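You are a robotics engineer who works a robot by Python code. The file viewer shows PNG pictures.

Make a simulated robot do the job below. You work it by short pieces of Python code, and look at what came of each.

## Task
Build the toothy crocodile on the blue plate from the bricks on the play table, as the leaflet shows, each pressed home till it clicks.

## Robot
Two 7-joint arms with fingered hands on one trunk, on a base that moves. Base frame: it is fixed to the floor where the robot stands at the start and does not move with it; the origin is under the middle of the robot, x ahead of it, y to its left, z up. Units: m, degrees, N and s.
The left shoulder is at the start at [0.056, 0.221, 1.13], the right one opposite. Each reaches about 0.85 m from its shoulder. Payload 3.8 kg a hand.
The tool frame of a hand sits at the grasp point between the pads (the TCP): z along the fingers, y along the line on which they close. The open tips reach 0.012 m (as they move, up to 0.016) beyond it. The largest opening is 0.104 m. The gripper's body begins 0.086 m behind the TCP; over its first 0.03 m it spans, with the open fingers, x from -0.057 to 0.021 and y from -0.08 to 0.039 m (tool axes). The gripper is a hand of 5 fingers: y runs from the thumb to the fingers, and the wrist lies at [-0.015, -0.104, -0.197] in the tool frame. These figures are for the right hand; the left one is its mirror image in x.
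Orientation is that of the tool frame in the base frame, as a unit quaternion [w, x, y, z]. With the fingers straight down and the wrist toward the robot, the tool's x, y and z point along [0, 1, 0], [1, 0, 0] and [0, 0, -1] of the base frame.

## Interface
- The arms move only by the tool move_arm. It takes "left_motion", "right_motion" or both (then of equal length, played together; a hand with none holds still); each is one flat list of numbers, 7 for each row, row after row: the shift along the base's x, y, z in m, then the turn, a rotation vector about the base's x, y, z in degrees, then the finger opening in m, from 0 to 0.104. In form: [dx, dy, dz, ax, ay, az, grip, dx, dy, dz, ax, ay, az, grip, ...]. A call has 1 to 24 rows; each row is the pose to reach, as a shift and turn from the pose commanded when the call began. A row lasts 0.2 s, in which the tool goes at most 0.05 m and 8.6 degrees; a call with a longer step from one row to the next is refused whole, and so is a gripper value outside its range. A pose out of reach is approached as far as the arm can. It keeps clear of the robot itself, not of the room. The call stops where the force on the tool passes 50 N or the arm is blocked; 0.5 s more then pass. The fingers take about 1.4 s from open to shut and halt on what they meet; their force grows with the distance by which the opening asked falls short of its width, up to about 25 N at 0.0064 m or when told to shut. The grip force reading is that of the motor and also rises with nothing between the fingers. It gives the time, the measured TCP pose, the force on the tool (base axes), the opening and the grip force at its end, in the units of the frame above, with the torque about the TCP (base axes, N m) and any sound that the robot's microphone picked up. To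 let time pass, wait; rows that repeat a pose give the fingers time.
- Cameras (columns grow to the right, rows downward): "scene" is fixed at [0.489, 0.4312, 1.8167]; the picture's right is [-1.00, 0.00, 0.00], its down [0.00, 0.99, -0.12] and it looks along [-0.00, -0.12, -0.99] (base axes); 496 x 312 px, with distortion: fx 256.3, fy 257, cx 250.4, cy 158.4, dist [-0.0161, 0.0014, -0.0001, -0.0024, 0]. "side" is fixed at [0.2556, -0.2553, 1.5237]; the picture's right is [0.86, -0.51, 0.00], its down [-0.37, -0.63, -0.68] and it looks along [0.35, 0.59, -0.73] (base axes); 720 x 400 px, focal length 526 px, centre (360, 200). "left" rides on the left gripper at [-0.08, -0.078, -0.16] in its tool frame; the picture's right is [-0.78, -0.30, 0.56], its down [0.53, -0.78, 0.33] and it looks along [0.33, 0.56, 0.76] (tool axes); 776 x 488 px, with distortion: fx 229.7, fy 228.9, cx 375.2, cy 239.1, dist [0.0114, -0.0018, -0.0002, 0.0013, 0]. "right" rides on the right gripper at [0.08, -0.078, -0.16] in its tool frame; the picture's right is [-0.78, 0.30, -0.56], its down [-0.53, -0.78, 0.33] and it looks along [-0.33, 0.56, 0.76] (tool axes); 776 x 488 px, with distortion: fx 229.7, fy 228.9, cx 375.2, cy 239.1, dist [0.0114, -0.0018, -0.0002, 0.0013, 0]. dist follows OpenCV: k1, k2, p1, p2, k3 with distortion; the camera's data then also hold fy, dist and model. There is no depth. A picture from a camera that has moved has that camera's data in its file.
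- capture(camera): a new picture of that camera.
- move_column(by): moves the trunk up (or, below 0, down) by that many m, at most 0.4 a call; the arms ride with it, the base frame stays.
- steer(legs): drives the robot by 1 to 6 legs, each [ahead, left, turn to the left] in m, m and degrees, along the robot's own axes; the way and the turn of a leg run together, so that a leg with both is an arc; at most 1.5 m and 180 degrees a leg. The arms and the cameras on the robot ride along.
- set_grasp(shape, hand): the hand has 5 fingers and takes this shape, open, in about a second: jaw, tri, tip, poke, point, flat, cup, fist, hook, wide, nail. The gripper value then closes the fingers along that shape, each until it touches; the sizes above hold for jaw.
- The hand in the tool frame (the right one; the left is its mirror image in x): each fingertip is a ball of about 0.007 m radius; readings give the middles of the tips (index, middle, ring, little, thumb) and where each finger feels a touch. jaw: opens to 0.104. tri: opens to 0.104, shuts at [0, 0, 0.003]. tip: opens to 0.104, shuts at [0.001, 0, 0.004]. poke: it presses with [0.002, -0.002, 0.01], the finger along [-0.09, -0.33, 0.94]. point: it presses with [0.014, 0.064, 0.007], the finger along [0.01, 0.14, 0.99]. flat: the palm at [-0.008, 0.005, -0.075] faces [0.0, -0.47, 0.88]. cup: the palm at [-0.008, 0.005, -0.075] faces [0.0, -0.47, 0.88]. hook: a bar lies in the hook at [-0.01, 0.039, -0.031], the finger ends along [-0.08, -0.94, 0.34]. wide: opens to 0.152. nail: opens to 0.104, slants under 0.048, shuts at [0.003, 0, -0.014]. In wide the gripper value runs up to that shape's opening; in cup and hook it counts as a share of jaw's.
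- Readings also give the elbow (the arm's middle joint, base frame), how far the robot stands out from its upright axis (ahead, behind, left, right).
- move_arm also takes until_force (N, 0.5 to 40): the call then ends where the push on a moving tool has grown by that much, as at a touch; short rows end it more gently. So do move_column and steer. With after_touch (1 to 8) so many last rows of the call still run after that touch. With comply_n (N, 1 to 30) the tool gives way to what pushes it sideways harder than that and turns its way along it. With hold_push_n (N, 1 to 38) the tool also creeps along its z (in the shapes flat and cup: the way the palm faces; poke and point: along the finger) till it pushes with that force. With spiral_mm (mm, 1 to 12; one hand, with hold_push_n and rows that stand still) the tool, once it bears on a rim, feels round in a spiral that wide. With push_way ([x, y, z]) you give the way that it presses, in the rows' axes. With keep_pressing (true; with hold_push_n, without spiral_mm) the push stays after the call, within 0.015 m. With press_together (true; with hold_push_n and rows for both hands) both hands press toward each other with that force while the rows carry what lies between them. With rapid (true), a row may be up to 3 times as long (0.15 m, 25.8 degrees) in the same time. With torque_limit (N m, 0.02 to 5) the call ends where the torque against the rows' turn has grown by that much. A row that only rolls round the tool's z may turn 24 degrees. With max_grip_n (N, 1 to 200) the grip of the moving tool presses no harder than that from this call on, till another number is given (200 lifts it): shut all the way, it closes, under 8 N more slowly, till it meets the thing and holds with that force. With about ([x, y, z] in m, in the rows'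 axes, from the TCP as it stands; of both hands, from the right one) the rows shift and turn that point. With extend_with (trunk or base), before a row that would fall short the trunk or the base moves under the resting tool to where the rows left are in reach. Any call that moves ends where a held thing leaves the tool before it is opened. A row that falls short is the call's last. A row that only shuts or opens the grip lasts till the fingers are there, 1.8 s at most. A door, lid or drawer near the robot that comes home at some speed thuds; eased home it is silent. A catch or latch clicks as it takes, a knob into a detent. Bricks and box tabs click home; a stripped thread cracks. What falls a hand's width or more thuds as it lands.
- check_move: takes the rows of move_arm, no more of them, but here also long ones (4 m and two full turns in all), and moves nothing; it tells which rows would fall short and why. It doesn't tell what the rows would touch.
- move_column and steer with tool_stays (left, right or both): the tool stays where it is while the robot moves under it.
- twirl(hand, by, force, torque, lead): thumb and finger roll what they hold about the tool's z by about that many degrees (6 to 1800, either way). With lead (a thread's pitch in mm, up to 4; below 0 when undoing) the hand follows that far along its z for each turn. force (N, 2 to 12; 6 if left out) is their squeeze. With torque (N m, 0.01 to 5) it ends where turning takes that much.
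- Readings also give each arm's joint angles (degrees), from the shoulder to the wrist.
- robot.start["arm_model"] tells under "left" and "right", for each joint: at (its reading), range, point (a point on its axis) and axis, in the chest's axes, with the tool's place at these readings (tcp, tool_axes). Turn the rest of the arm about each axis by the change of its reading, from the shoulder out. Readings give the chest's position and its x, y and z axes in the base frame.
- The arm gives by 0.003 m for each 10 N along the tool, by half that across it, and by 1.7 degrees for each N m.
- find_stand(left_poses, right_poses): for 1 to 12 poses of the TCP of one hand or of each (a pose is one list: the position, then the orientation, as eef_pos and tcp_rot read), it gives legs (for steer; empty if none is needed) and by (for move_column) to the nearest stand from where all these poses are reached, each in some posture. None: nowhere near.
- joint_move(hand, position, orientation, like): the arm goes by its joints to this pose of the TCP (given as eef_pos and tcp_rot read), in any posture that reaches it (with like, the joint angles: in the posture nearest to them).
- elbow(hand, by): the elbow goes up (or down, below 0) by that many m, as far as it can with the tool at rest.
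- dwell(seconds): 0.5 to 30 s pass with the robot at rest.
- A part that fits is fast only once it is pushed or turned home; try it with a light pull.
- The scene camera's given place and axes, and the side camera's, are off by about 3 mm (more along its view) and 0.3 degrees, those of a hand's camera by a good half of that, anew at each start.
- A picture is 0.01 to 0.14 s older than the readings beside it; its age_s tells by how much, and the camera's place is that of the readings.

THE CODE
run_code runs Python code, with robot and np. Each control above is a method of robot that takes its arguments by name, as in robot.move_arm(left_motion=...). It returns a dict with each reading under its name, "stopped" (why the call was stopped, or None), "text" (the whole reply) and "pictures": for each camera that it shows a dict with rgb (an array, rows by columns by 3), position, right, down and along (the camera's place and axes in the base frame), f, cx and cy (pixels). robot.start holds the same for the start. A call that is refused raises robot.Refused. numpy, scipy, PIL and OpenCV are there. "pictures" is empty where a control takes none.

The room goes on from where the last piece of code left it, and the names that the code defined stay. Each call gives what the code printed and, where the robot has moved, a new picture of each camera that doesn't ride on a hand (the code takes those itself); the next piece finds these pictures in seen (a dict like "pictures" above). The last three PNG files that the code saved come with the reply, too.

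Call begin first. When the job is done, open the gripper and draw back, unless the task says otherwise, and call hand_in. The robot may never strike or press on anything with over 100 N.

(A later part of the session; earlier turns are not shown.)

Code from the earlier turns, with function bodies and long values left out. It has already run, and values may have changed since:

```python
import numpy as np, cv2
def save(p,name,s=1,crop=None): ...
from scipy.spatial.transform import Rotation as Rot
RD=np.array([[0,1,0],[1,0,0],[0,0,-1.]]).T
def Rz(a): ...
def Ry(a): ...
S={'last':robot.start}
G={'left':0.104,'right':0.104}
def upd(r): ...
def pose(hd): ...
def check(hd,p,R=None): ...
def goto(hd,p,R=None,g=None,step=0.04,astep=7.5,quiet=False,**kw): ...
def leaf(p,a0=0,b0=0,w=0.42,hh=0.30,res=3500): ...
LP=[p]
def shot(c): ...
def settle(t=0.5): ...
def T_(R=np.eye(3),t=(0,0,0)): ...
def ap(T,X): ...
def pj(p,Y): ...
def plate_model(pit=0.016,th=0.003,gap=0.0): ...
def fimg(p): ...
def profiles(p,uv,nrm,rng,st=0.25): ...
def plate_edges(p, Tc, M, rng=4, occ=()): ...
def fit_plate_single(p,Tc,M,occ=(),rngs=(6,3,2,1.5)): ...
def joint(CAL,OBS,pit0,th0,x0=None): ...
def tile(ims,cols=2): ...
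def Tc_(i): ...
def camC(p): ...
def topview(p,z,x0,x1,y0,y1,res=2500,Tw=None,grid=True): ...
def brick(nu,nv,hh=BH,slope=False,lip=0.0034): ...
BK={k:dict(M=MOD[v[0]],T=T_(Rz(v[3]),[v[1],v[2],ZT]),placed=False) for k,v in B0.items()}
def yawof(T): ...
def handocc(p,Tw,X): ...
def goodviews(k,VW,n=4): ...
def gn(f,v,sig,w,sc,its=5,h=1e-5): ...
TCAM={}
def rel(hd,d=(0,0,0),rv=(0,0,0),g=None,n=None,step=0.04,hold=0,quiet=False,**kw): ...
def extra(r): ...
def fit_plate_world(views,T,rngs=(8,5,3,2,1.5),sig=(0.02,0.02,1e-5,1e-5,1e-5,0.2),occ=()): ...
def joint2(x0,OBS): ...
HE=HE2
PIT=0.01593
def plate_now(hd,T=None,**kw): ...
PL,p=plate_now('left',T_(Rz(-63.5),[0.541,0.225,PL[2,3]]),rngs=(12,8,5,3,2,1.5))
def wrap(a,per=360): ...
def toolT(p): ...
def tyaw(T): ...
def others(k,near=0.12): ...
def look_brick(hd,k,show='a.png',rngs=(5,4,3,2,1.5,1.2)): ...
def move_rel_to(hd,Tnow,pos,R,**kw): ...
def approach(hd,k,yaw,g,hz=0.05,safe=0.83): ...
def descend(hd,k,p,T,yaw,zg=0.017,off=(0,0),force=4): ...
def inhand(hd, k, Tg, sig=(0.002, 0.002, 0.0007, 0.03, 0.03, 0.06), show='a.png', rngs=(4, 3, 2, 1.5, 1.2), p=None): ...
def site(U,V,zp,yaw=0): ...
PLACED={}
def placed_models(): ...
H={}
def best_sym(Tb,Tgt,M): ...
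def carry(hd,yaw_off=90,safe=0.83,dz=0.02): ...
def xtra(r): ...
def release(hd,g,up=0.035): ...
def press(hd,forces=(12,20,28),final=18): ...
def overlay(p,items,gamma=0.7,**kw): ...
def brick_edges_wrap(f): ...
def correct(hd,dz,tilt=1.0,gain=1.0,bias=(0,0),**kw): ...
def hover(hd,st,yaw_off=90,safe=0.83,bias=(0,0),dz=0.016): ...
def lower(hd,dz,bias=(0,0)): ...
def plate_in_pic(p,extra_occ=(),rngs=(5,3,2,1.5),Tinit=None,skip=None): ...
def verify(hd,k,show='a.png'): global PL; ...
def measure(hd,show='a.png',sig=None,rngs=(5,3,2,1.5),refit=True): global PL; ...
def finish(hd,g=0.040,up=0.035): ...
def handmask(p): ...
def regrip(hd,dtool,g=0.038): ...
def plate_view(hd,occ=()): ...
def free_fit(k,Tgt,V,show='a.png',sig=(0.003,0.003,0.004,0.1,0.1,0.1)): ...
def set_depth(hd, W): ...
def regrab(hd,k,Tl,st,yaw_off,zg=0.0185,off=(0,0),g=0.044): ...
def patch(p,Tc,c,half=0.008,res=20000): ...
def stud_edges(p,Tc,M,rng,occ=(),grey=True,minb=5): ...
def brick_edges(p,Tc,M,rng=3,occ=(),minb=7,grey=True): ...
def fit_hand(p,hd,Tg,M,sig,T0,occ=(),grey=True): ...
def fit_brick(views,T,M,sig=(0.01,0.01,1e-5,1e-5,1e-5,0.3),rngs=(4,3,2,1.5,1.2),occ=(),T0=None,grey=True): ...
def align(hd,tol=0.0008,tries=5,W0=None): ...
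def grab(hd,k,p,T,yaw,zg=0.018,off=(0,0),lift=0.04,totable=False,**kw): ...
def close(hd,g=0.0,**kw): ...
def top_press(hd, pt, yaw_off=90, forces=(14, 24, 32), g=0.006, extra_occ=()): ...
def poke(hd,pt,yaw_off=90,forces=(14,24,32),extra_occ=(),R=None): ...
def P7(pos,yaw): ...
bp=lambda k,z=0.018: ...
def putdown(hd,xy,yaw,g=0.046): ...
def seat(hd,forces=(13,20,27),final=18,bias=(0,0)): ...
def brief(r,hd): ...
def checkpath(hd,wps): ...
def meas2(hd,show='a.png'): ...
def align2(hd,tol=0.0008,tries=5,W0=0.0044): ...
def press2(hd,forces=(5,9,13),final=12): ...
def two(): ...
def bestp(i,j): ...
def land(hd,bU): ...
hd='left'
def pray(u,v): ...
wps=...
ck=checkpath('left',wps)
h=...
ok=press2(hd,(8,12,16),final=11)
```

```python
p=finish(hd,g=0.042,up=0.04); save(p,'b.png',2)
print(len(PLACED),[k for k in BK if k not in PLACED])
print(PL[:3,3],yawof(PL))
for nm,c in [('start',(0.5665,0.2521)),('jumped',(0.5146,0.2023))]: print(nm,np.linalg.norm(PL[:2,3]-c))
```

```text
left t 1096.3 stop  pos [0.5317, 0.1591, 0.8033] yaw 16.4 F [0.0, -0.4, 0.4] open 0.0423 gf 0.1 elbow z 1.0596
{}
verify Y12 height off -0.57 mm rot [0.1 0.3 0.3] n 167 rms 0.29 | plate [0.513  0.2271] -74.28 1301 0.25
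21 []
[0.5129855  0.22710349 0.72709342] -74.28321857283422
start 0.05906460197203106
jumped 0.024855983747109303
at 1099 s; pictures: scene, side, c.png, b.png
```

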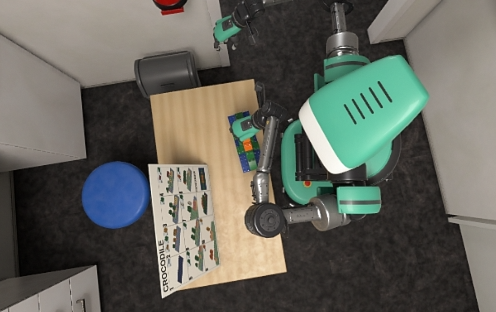

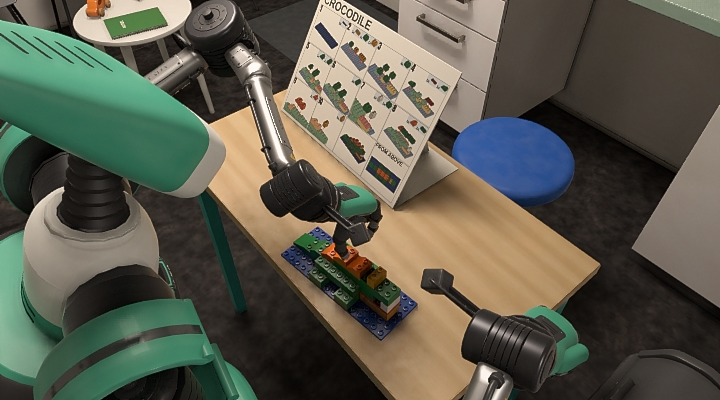

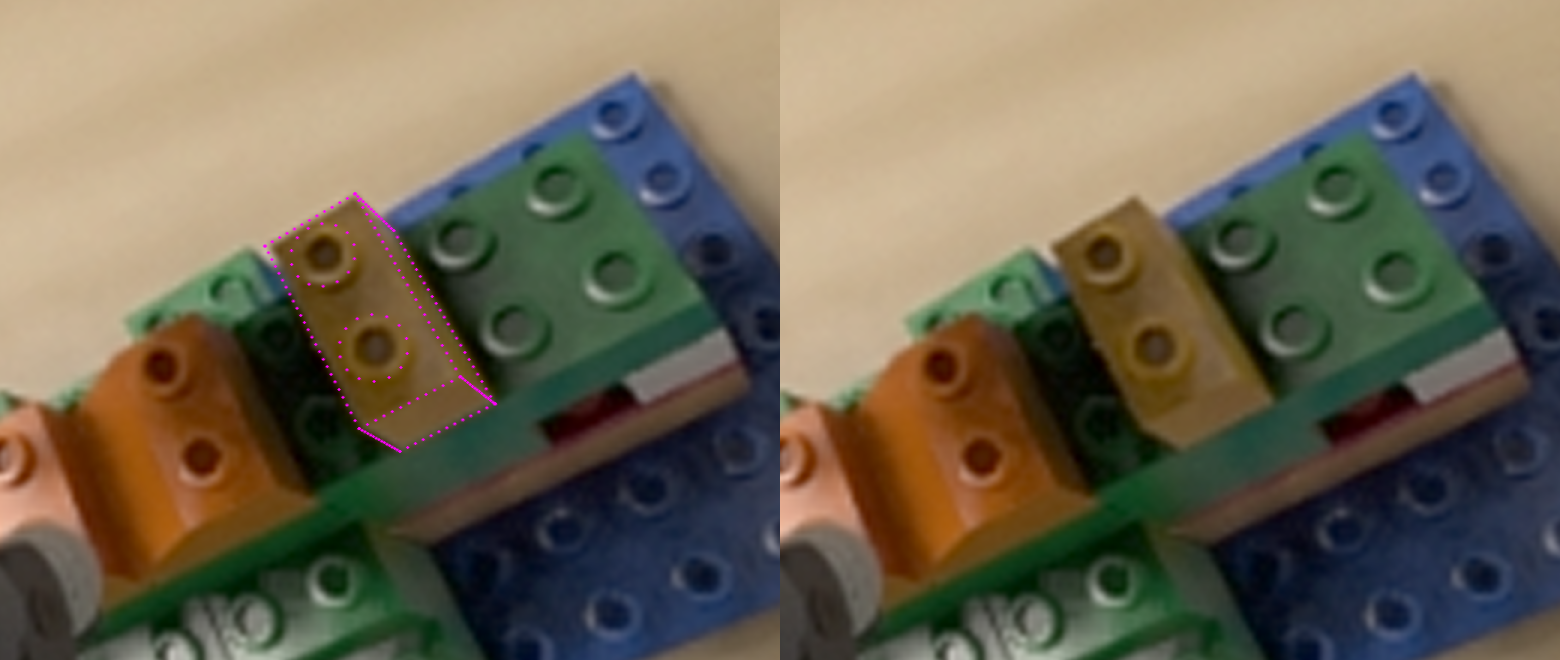

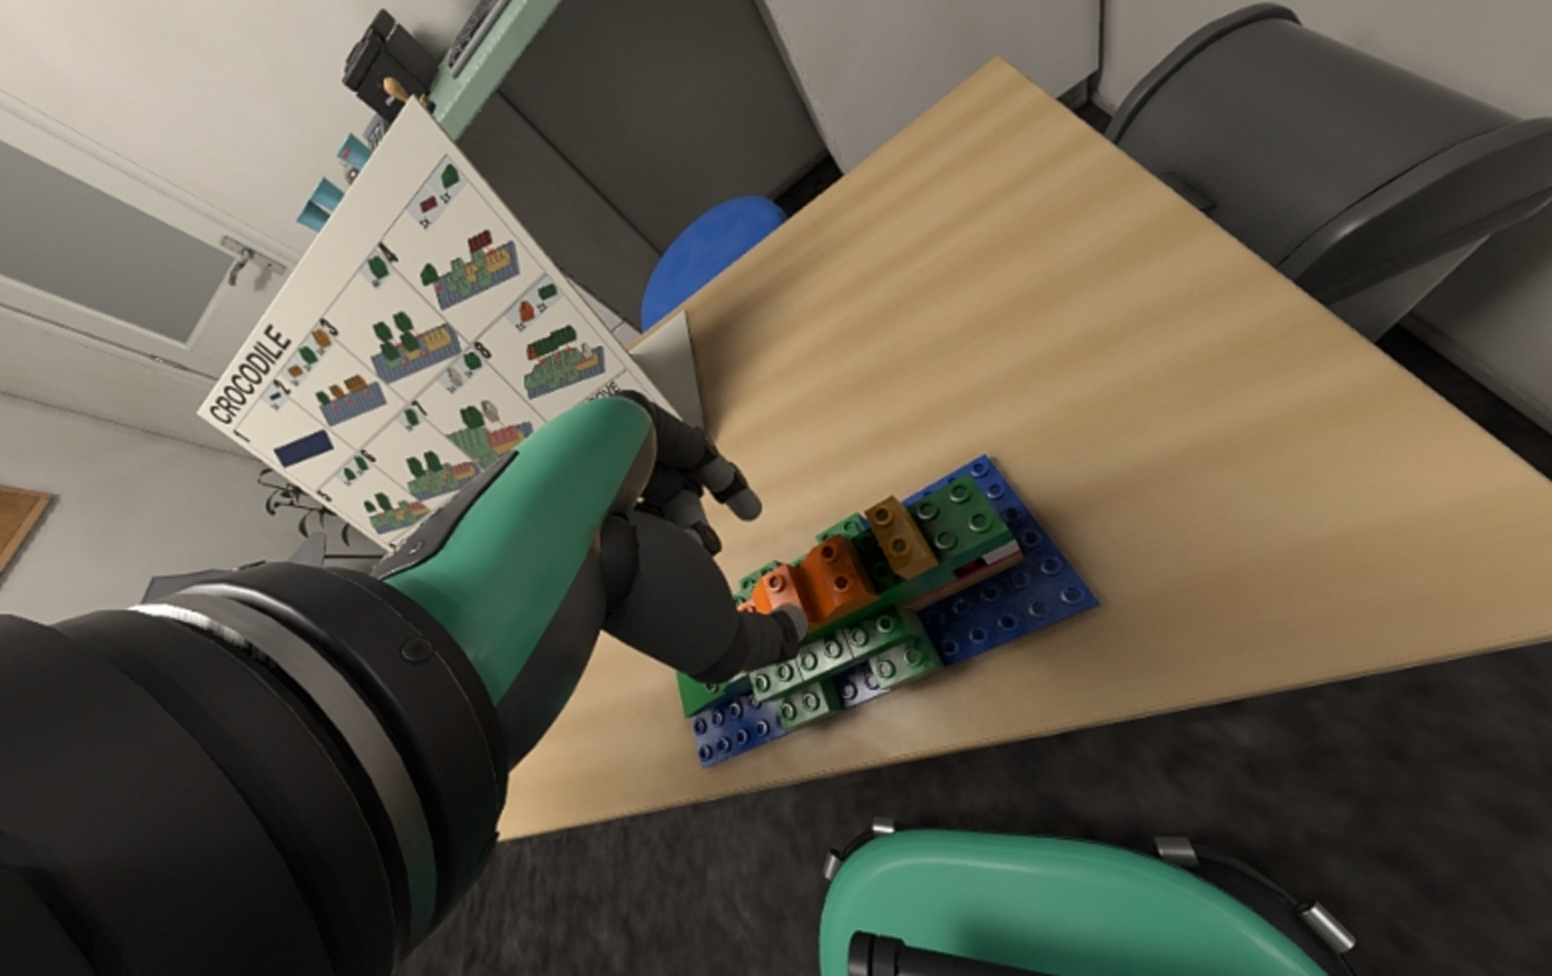

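```python
goto('left',pose('left')[0]*[1,1,0]+[0,0,0.88],quiet=True,max_grip_n=200)
goto('left',(0.51,0.24,0.88),Rz(-45)@RD,quiet=True); goto('left',(0.50,0.62,0.88),Rz(-55)@RD,g=0.08)
hd='right'
yw=yawof(PL)+90; Rp=Rz(yw)@Ry(-12)@RD; print(Rp[:,2])
st=ap(PL,np.array([1.5*PIT,-3*PIT-0.026,0])); st[2]=0.738; print(st)
print(check(hd,st+[0,0,0.10],Rp)); print(check(hd,st,Rp))
```

```text
left t 1105.0 stop  pos [0.5004, 0.6183, 0.8773] yaw -54.5 F [0.3, -0.2, 0.0] open 0.0805 gf 0.1 elbow z 0.9813
[ 0.20013838  0.05631962 -0.9781476 ]
[0.44842706 0.18411346 0.738     ]
right hand would fall short: row 1 (row 1: joint 4 at its end (1 is at the shoulder); short by 0.182 m and 8.0 degrees; the last pose is in reach with the trunk moved by 0.15 m; with extend_with the robot looks for a place from which the rows are in reach)
right fingertips at the last pose, as now bent (base frame): [[0.473, 0.191, 0.84], [0.439, 0.172, 0.884], [0.437, 0.155, 0.892], [0.437, 0.143, 0.897], [0.425, 0.177, 0.83]]
right hand would fall short: row 1 (row 1: joint 4 at its end (1 is at the shoulder); short by 0.214 m and 9.0 degrees; the last pose is in reach with the trunk moved by 0.1 m; with extend_with the robot looks for a place from which the rows are in reach)
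right fingertips at the last pose, as now bent (base frame): [[0.473, 0.191, 0.74], [0.439, 0.172, 0.784], [0.437, 0.155, 0.792], [0.437, 0.143, 0.797], [0.425, 0.177, 0.73]]
at 1105 s; pictures: scene, side
```

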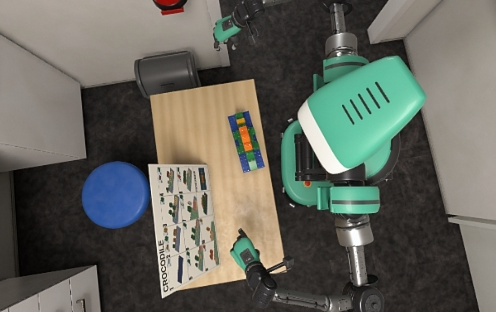

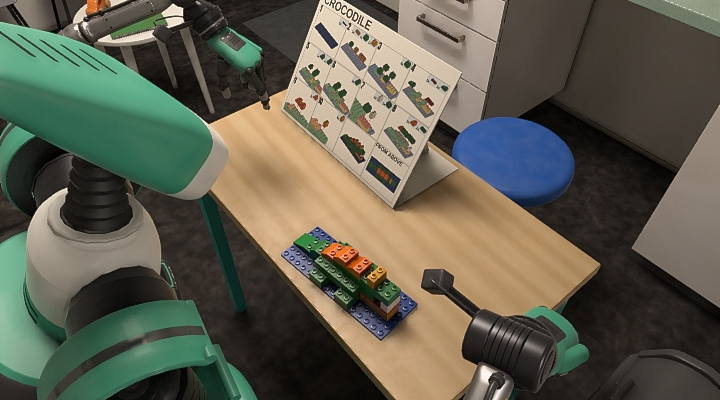

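```python
r=upd(robot.move_column(by=0.15,tool_stays='both')); print(r['stopped'],r['chest position'],r['right_eef_pos'],r['left_eef_pos'],r['right_joint angles'])
p0=pose(hd)[0]
def checkR(hd,wps):
    p0,R0=pose(hd); rows=[]
    for pos,R in wps: rows+=list(np.r_[np.array(pos)-p0,Rot.from_matrix(R@R0.T).as_rotvec(degrees=True),G[hd]])
    return robot.check_move(**{hd+'_motion':list(map(float,rows))})['text']
print(checkR(hd,[((0.52,0.10,0.87),Rz(yw)@RD),(st+[0,0,0.10],Rp),(st,Rp),(st+0.045*PL[:3,1],Rp)]))
```

```text
None [0.0757, 0.2628, 1.1643] [0.579, -0.1003, 0.8976] [0.5002, 0.6186, 0.8768] [92.5, 84.3, -95.6, 109.7, 72.6, -45.0, 22.2]
every row is in reach
right fingertips at the last pose, as now bent (base frame): [[0.516, 0.203, 0.741], [0.482, 0.185, 0.785], [0.48, 0.168, 0.793], [0.48, 0.156, 0.798], [0.468, 0.19, 0.731]]
at 1108 s; pictures: scene, side
```

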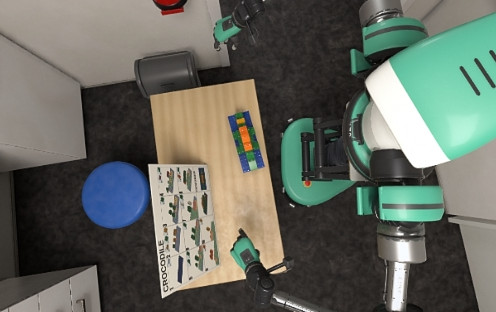

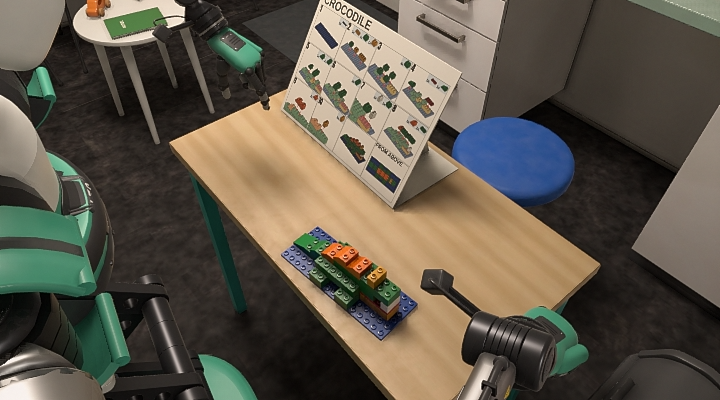

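```python
st[2]=0.739
goto(hd,(0.52,0.10,0.88),Rz(yw)@RD,g=0.004,quiet=True); goto(hd,st+[0,0,0.10],Rp,quiet=True); settle()
p,Tc=plate_view(hd)
r=goto(hd,st+[0,0,0.02],Rp,step=0.015,until_force=3); r=goto(hd,st,Rp,step=0.005,until_force=2.5); settle()
p,Tc=plate_view(hd); save(p,'a.png',2)
Tt=Tc@np.linalg.inv(TCAM[hd]@HE[hd]); print((ap(Tt,np.array(p['tips']))*1000).round(1), S['last'].get('right_touch'), S['last']['right_elbow'])
```

```text
right plate [-1.7  1.5  0.2] -74.33 1830 0.29
right t 1115.9 stop  pos [0.4499, 0.1867, 0.7595] yaw 16.1 F [0.0, -0.1, -1.0] open 0.0052 gf 0.0 elbow z 1.0467
right t 1117.3 stop  pos [0.4477, 0.1854, 0.7409] yaw 15.8 F [0.4, -0.5, 0.2] open 0.0052 gf 0.0 elbow z 1.0416
right plate [-2.   2.5 -0.3] -74.25 1380 0.36
[[ 26.2 -61.6  10.8]
 [ 35.6 -84.   58.4]
 [ 52.1 -89.1  66.9]
 [ 62.8 -92.1  72.1]
 [ 26.4 -80.2   8.6]] None [0.2833, -0.171, 1.0416]
at 1118 s; pictures: scene, side, a.png
```

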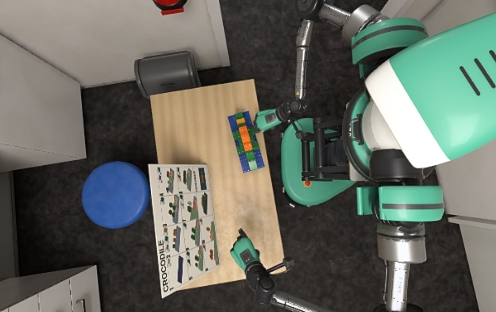

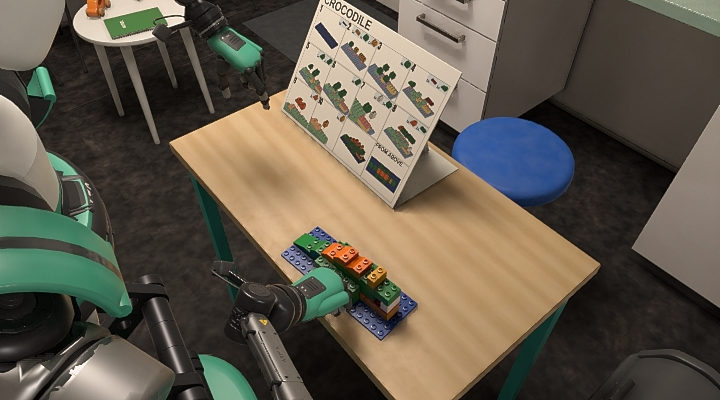

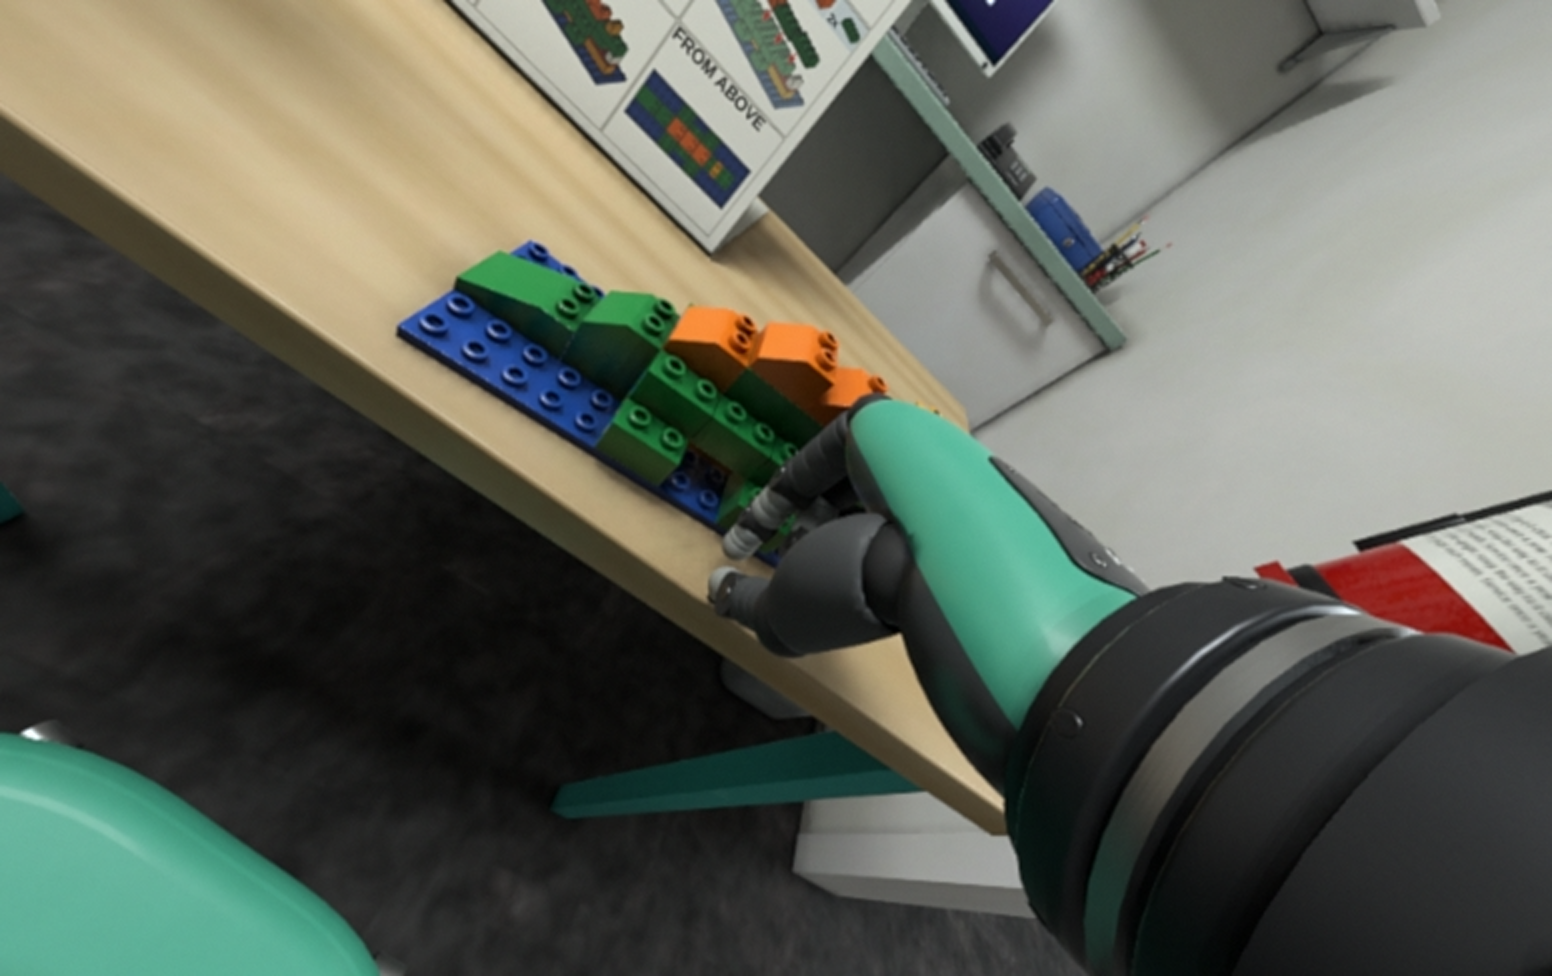

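```python
def track(hd,guess):
    global PL
    p=shot(hd); best=None
    for g in guess:
        T0=PL.copy(); T0[:3,3]+=g*PL[:3,1]
        Tp,n,e=plate_in_pic(p,Tinit=T0)
        if best is None or n/e>best[1]/best[2]: best=(Tp,n,e)
    Tp,n,e=best; PL=T_(Rz(yawof(Tp)),[Tp[0,3],Tp[1,3],PL[2,3]])
    print('  plate',PL[:2,3].round(4),'%.1f'%yawof(PL),n,'%.2f'%e,'| from start %.3f'%np.linalg.norm(PL[:2,3]-(0.5665,0.2521)),'tip',(ap(np.linalg.inv(Tp)@toolT(p),np.array(p['tips'])[0])*1000).round(1)); return p
track(hd,[0])
dirv=PL[:3,1].copy()
rel(hd,(0,0,-0.002),quiet=True,until_force=2)
for i in range(8):
    r=rel(hd,0.006*dirv,n=3,until_force=5); print('  ',r.get('right_touch'),r.get('heard')); settle()
    p=track(hd,[0,0.003,0.006])
    if r['stopped'] or np.linalg.norm(PL[:2,3]-(0.5665,0.2521))<0.033: break
save(p,'a.png',2)
```

```text
plate [0.511  0.2297] -74.3 1340 0.36 | from start 0.060 tip [ 26.2 -61.6  10.9]
right t 1119.4 stop  pos [0.4529, 0.183, 0.7389] yaw 15.6 F [0.8, -0.2, 0.5] open 0.0052 gf 0.1 elbow z 1.0391
   None None
  plate [0.5113 0.229 ] -74.3 1378 0.38 | from start 0.060 tip [ 27.6 -56.8   8.3]
right t 1121.0 stop  pos [0.4599, 0.1862, 0.7389] yaw 15.6 F [-0.2, -0.6, 0.9] open 0.0051 gf 0.0 elbow z 1.0392
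   [[0.0025, 0.0209, -0.0025], None, None, None, None] None
  plate [0.5173 0.232 ] -73.2 1364 0.38 | from start 0.053 tip [ 27.1 -56.7   9. ]
right t 1122.7 stop  pos [0.4646, 0.189, 0.7396] yaw 15.8 F [-0.5, -0.5, 0.0] open 0.0064 gf 0.0 elbow z 1.0391
   [[0.0022, 0.0203, -0.0022], None, None, None, None] None
  plate [0.5226 0.2341] -72.7 1386 0.40 | from start 0.047 tip [ 26.  -56.    8.9]
right t 1124.3 stop  pos [0.4717, 0.1912, 0.7402] yaw 15.6 F [-0.9, 0.3, 0.7] open 0.0047 gf 0.0 elbow z 1.0412
   [[0.0023, 0.0206, -0.0022], None, None, None, None] None
  plate [0.5285 0.2353] -71.7 1322 0.36 | from start 0.042 tip [ 24.6 -54.8   9.6]
right t 1125.7 stop  pos [0.477, 0.1924, 0.7379] yaw 15.6 F [-1.5, -0.8, 0.4] open 0.0044 gf 0.0 elbow z 1.0389
   [[0.0021, 0.0193, -0.0031], None, None, None, None] None
  plate [0.5317 0.2372] -70.7 1365 0.34 | from start 0.038 tip [ 24.5 -55.5   8.7]
right t 1127.2 stop  pos [0.4822, 0.1954, 0.7394] yaw 15.6 F [-0.5, 0.2, 0.2] open 0.0047 gf 0.1 elbow z 1.0383
   [[0.0019, 0.0201, -0.0007], None, None, None, None] None
  plate [0.5368 0.239 ] -70.4 1362 0.33 | from start 0.032 tip [ 24.2 -56.3  10.2]
at 1128 s; pictures: scene, side, a.png
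```

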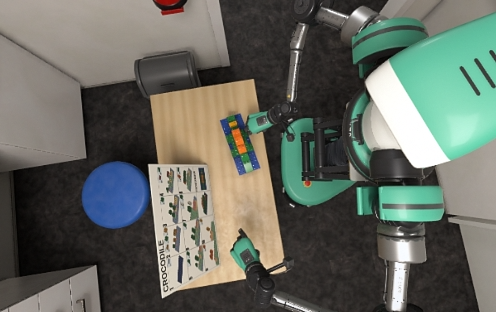

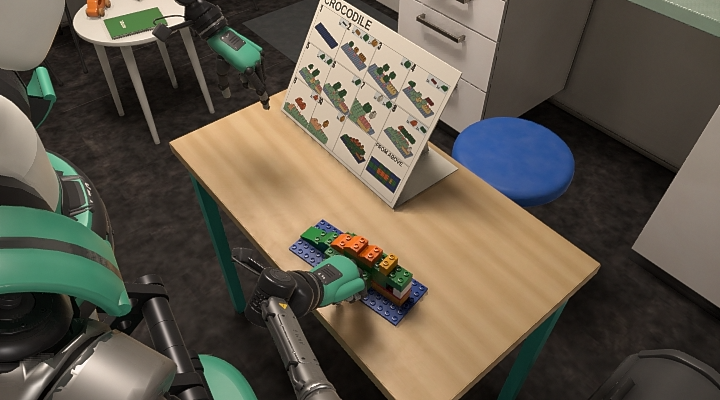

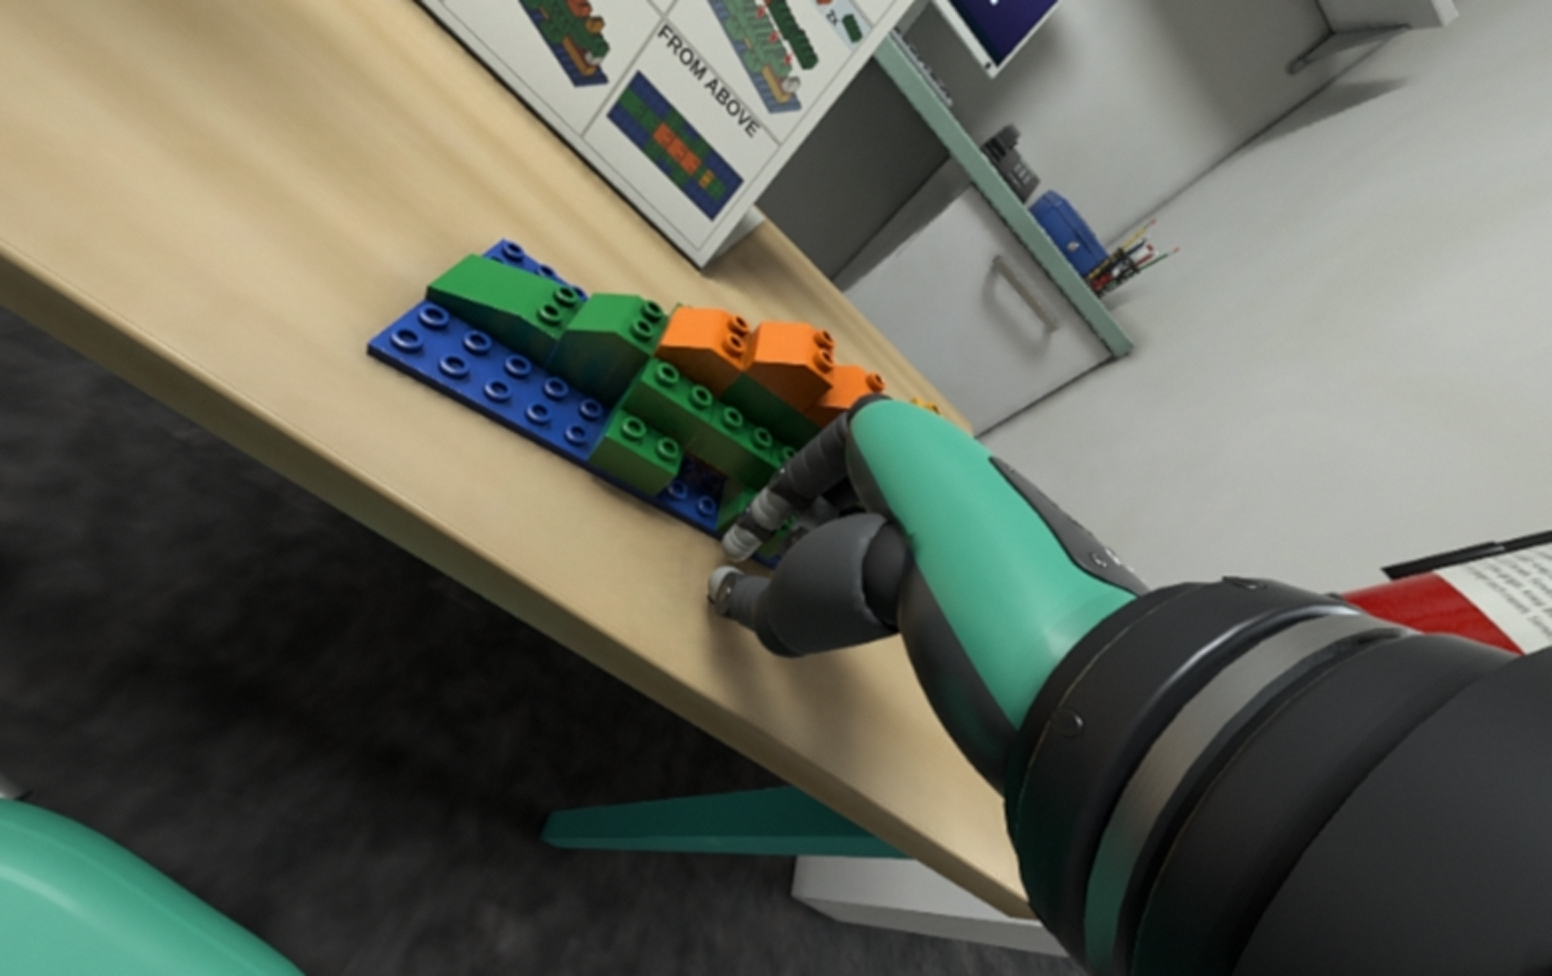

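```python
rel(hd,-0.015*dirv,n=3,quiet=True); rel(hd,(0,0,0.13),step=0.02,quiet=True)
VIEWS=[]
for pos,R in [((0.53,0.09,0.87),Rz(20)@Ry(-10)@RD),((0.60,0.02,0.84),Rz(35)@RD),((0.70,0.16,0.86),Rz(80)@RD)]:
    ck=check(hd,pos,R)
    if 'every row' not in ck: print(pos,ck[:150]); continue
    goto(hd,(pose(hd)[0][0],pose(hd)[0][1],0.87),quiet=True); goto(hd,(pos[0],pos[1],0.87),R,quiet=True); goto(hd,pos,R,quiet=True); settle()
    p,Tc=plate_view(hd); VIEWS.append((p,Tc))
ims=[]
for p,Tc in VIEWS:
    c=pj(p,ap(np.linalg.inv(Tc),np.array([[0,0,0.03]])))[0]; ims.append(overlay(p,[],center=c,half=(190,120),s=2))
save(tile(ims,2),'a.png')
```

```text
right plate [2.  0.8 0.6] -70.20 2387 0.30
right plate [ 1.3 -0.3 -0.5] -70.18 2298 0.29
right plate [ 3.  -0.3 -1.3] -70.24 1795 0.27
at 1141 s; pictures: scene, side, a.png
```

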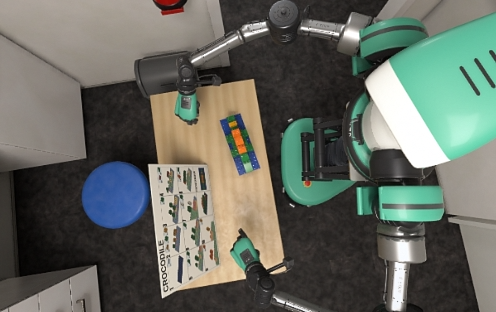

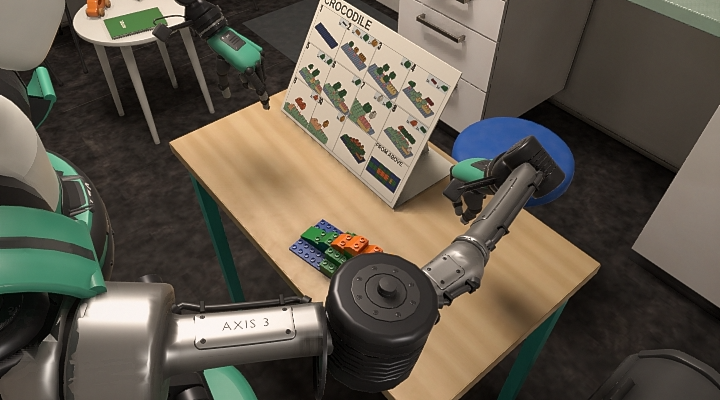

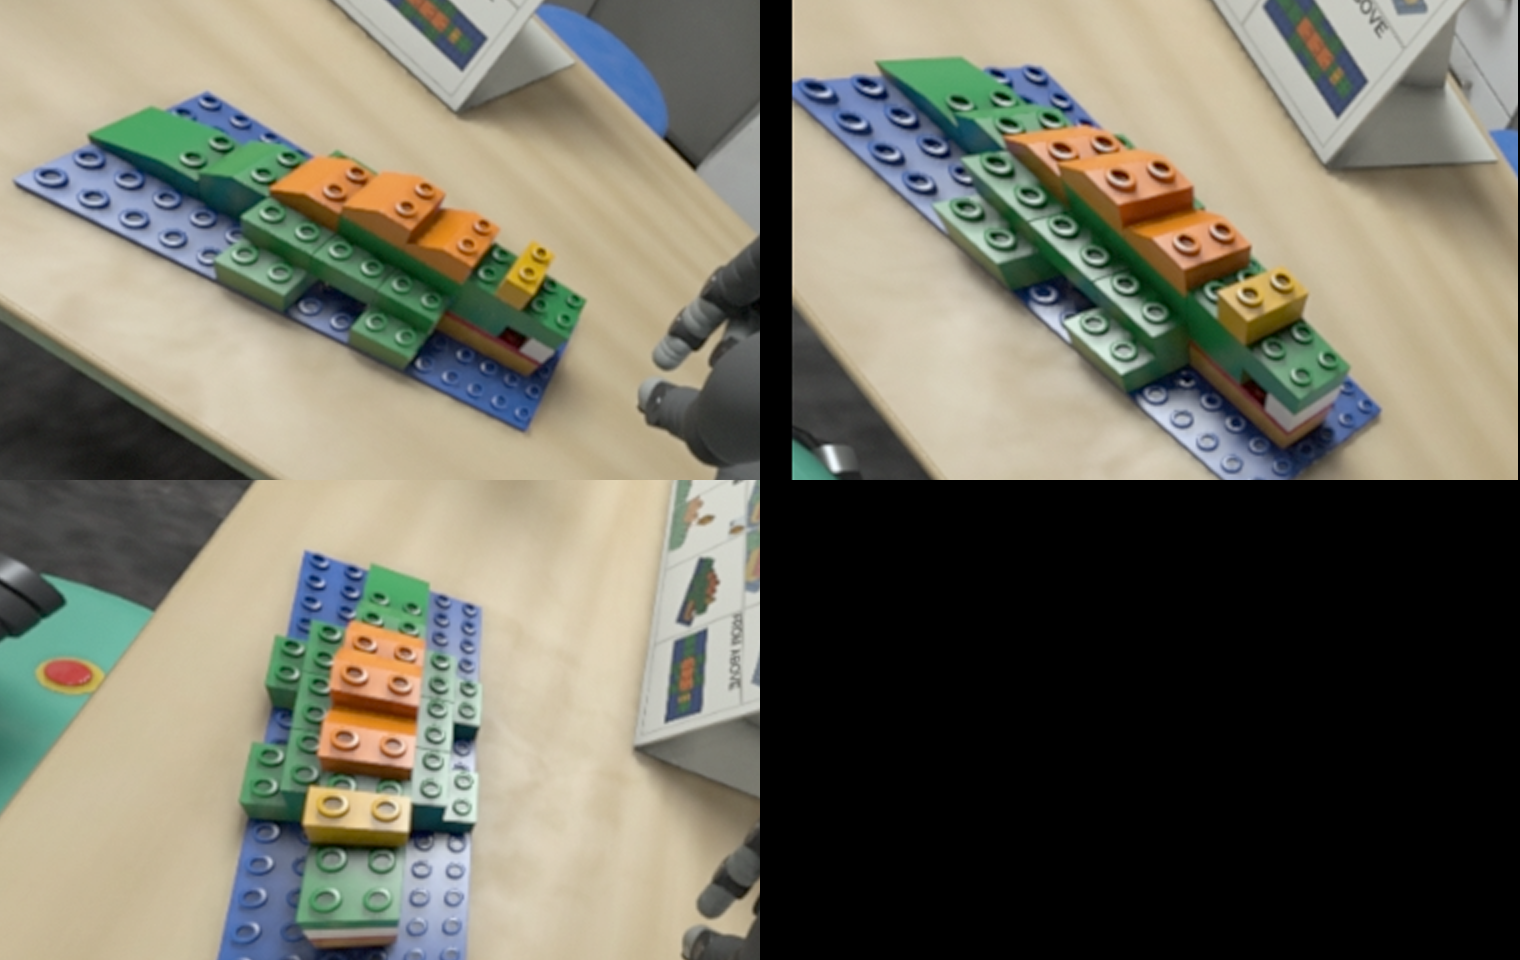

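```python
for k,Tk in PLACED.items():
    occ=[(BK[j]['M'],T) for j,T in PLACED.items() if j!=k]
    try:
        T,inf=fit_brick(VIEWS,Tk,BK[k]['M'],sig=(1e-5,1e-5,0.003,0.02,0.02,0.005),rngs=(2,1.5,1.2),occ=occ,grey=k!='W12')
        print(k,'dz %.2f mm'%((T-Tk)[2,3]*1000),'tilt',np.degrees(inf['v'][3:5]).round(1),'n',inf['n'])
    except Exception as e: print(k,'hidden',repr(e)[:40])
goto(hd,(0.68,0.10,0.92),Rz(45)@RD,g=0.08,quiet=True); goto(hd,(0.52,-0.12,0.95),Rz(10)@RD,g=0.104)
goto('left',(0.47,0.66,0.94),Rz(-40)@RD,g=0.104); settle()
ims=[leaf(q,0.012+0.098*2-0.005,0.030+0.0855*2,0.21,0.089,4500) for q in LP]
save(tile(ims[:6],2),'b.png')
s=shot('side') if False else robot.capture(camera='side')['pictures']['side']
from PIL import Image
Image.fromarray(np.asarray(s['rgb'])[190:350,270:460]).resize((1140,960),Image.BICUBIC).save('a.png')
```

```text
Y22 dz 0.00 mm tilt [0. 0.] n 0
Y24 dz 0.63 mm tilt [-0.2 -1.7] n 321
G22d dz -2.51 mm tilt [0.2 0.2] n 36
G22a dz 0.22 mm tilt [1.2 0.2] n 92
G22c dz -0.26 mm tilt [ 1.3 -0. ] n 95
G22b dz -0.14 mm tilt [ 0.2 -0.3] n 384
G22f dz -0.01 mm tilt [0.1 0.1] n 417
R24 dz 0.87 mm tilt [-0.3  0.9] n 267
GS3 dz 0.13 mm tilt [0.  0.1] n 482
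GS2 dz 0.36 mm tilt [0.3 0.7] n 339
G24c dz -0.09 mm tilt [ 0.2 -0.1] n 328
G24b dz -0.09 mm tilt [-0.2 -0.1] n 358
G24a dz 0.08 mm tilt [ 0.4 -0.2] n 372
W12 dz 0.04 mm tilt [-0.1  0.7] n 236
G22e dz 1.04 mm tilt [0.8 0.1] n 94
G24e dz -0.31 mm tilt [-0.1 -0. ] n 187
G24d dz -0.16 mm tilt [-0.3 -0. ] n 621
O2 dz 0.36 mm tilt [0.3 0.6] n 408
O3 dz 0.00 mm tilt [ 0.3 -0.2] n 459
O1 dz 0.14 mm tilt [0.5 0. ] n 539
Y12 dz -0.08 mm tilt [0.3 0.1] n 468
right t 1144.3 stop  pos [0.5163, -0.1226, 0.9529] yaw 10.4 F [-0.2, -0.2, 0.0] open 0.0988 gf 0.1 elbow z 1.151
left t 1145.3 stop  pos [0.47, 0.6606, 0.9426] yaw -39.6 F [-0.5, 0.3, 0.0] open 0.0965 gf 0.2 elbow z 1.1494
at 1148 s; pictures: scene, side, b.png, a.png
```

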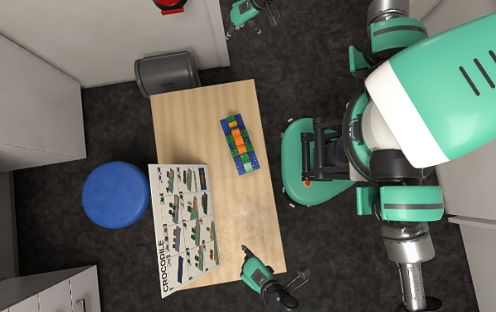

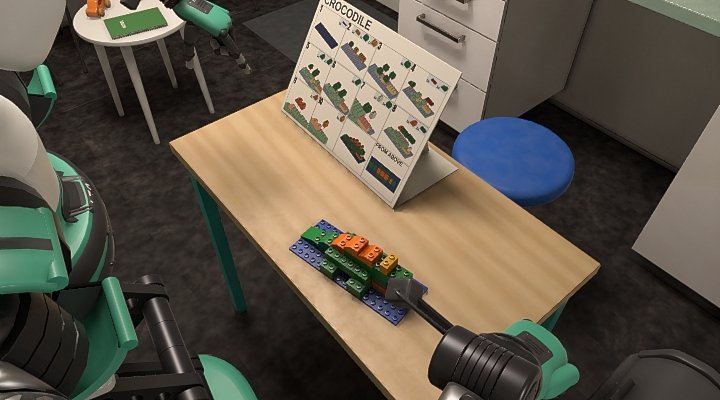

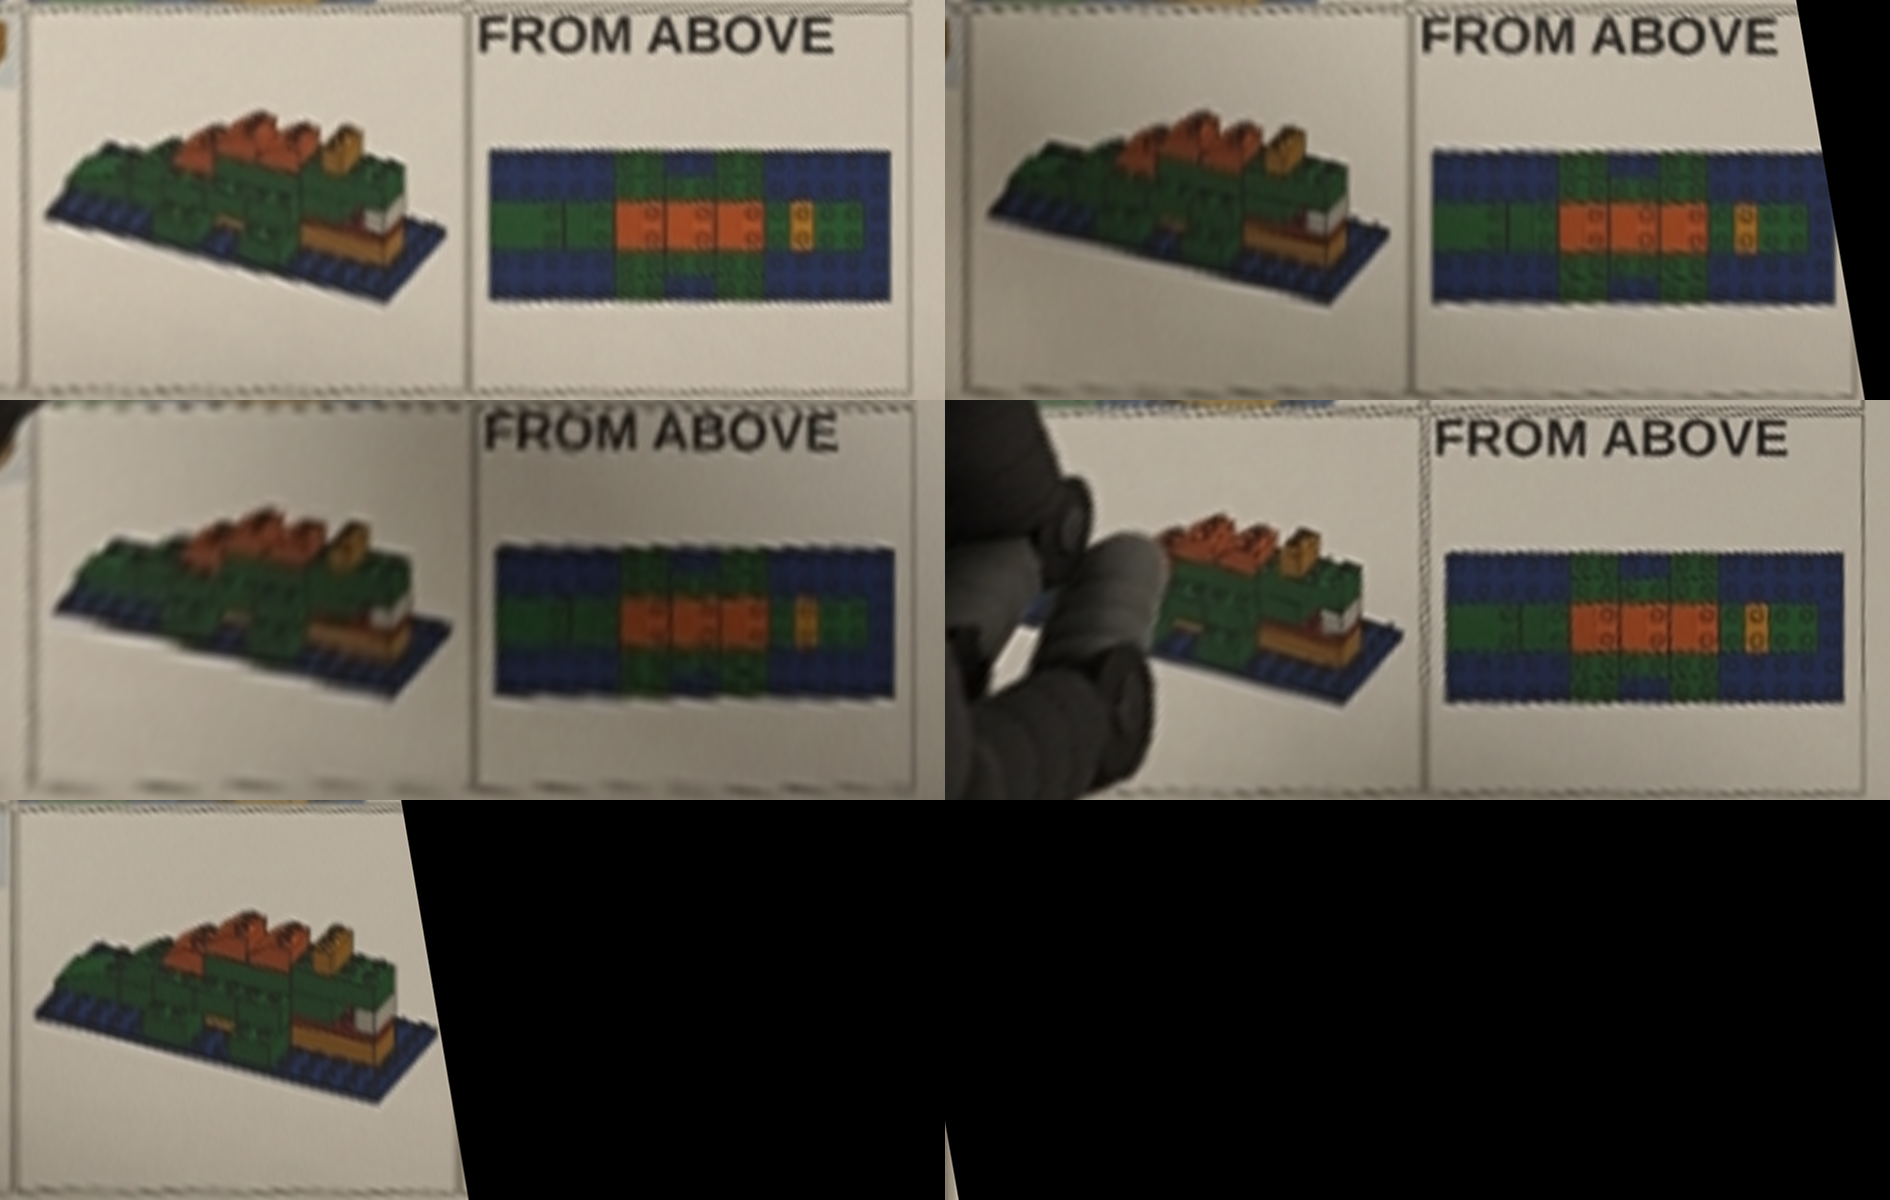

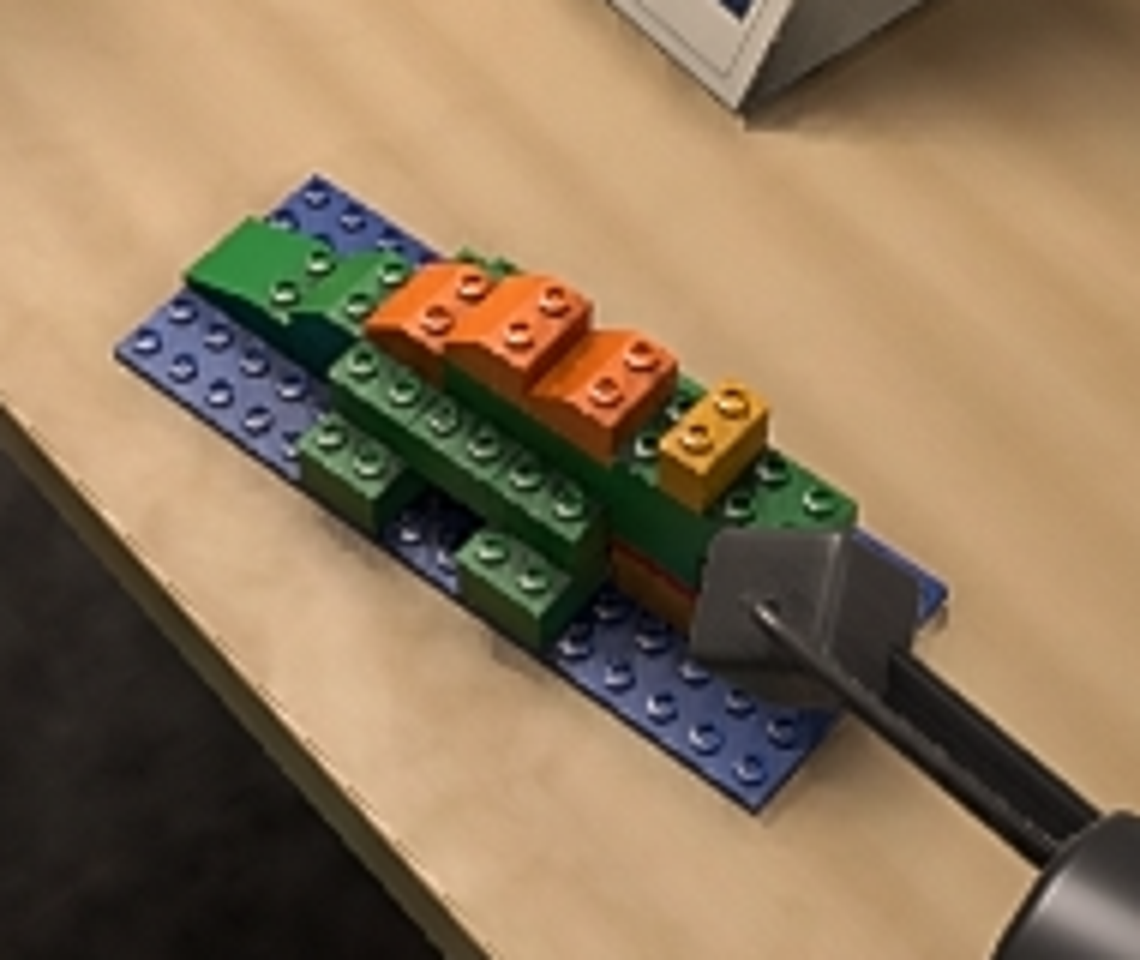

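Request:
hand_in()

```text
Handed in.
```

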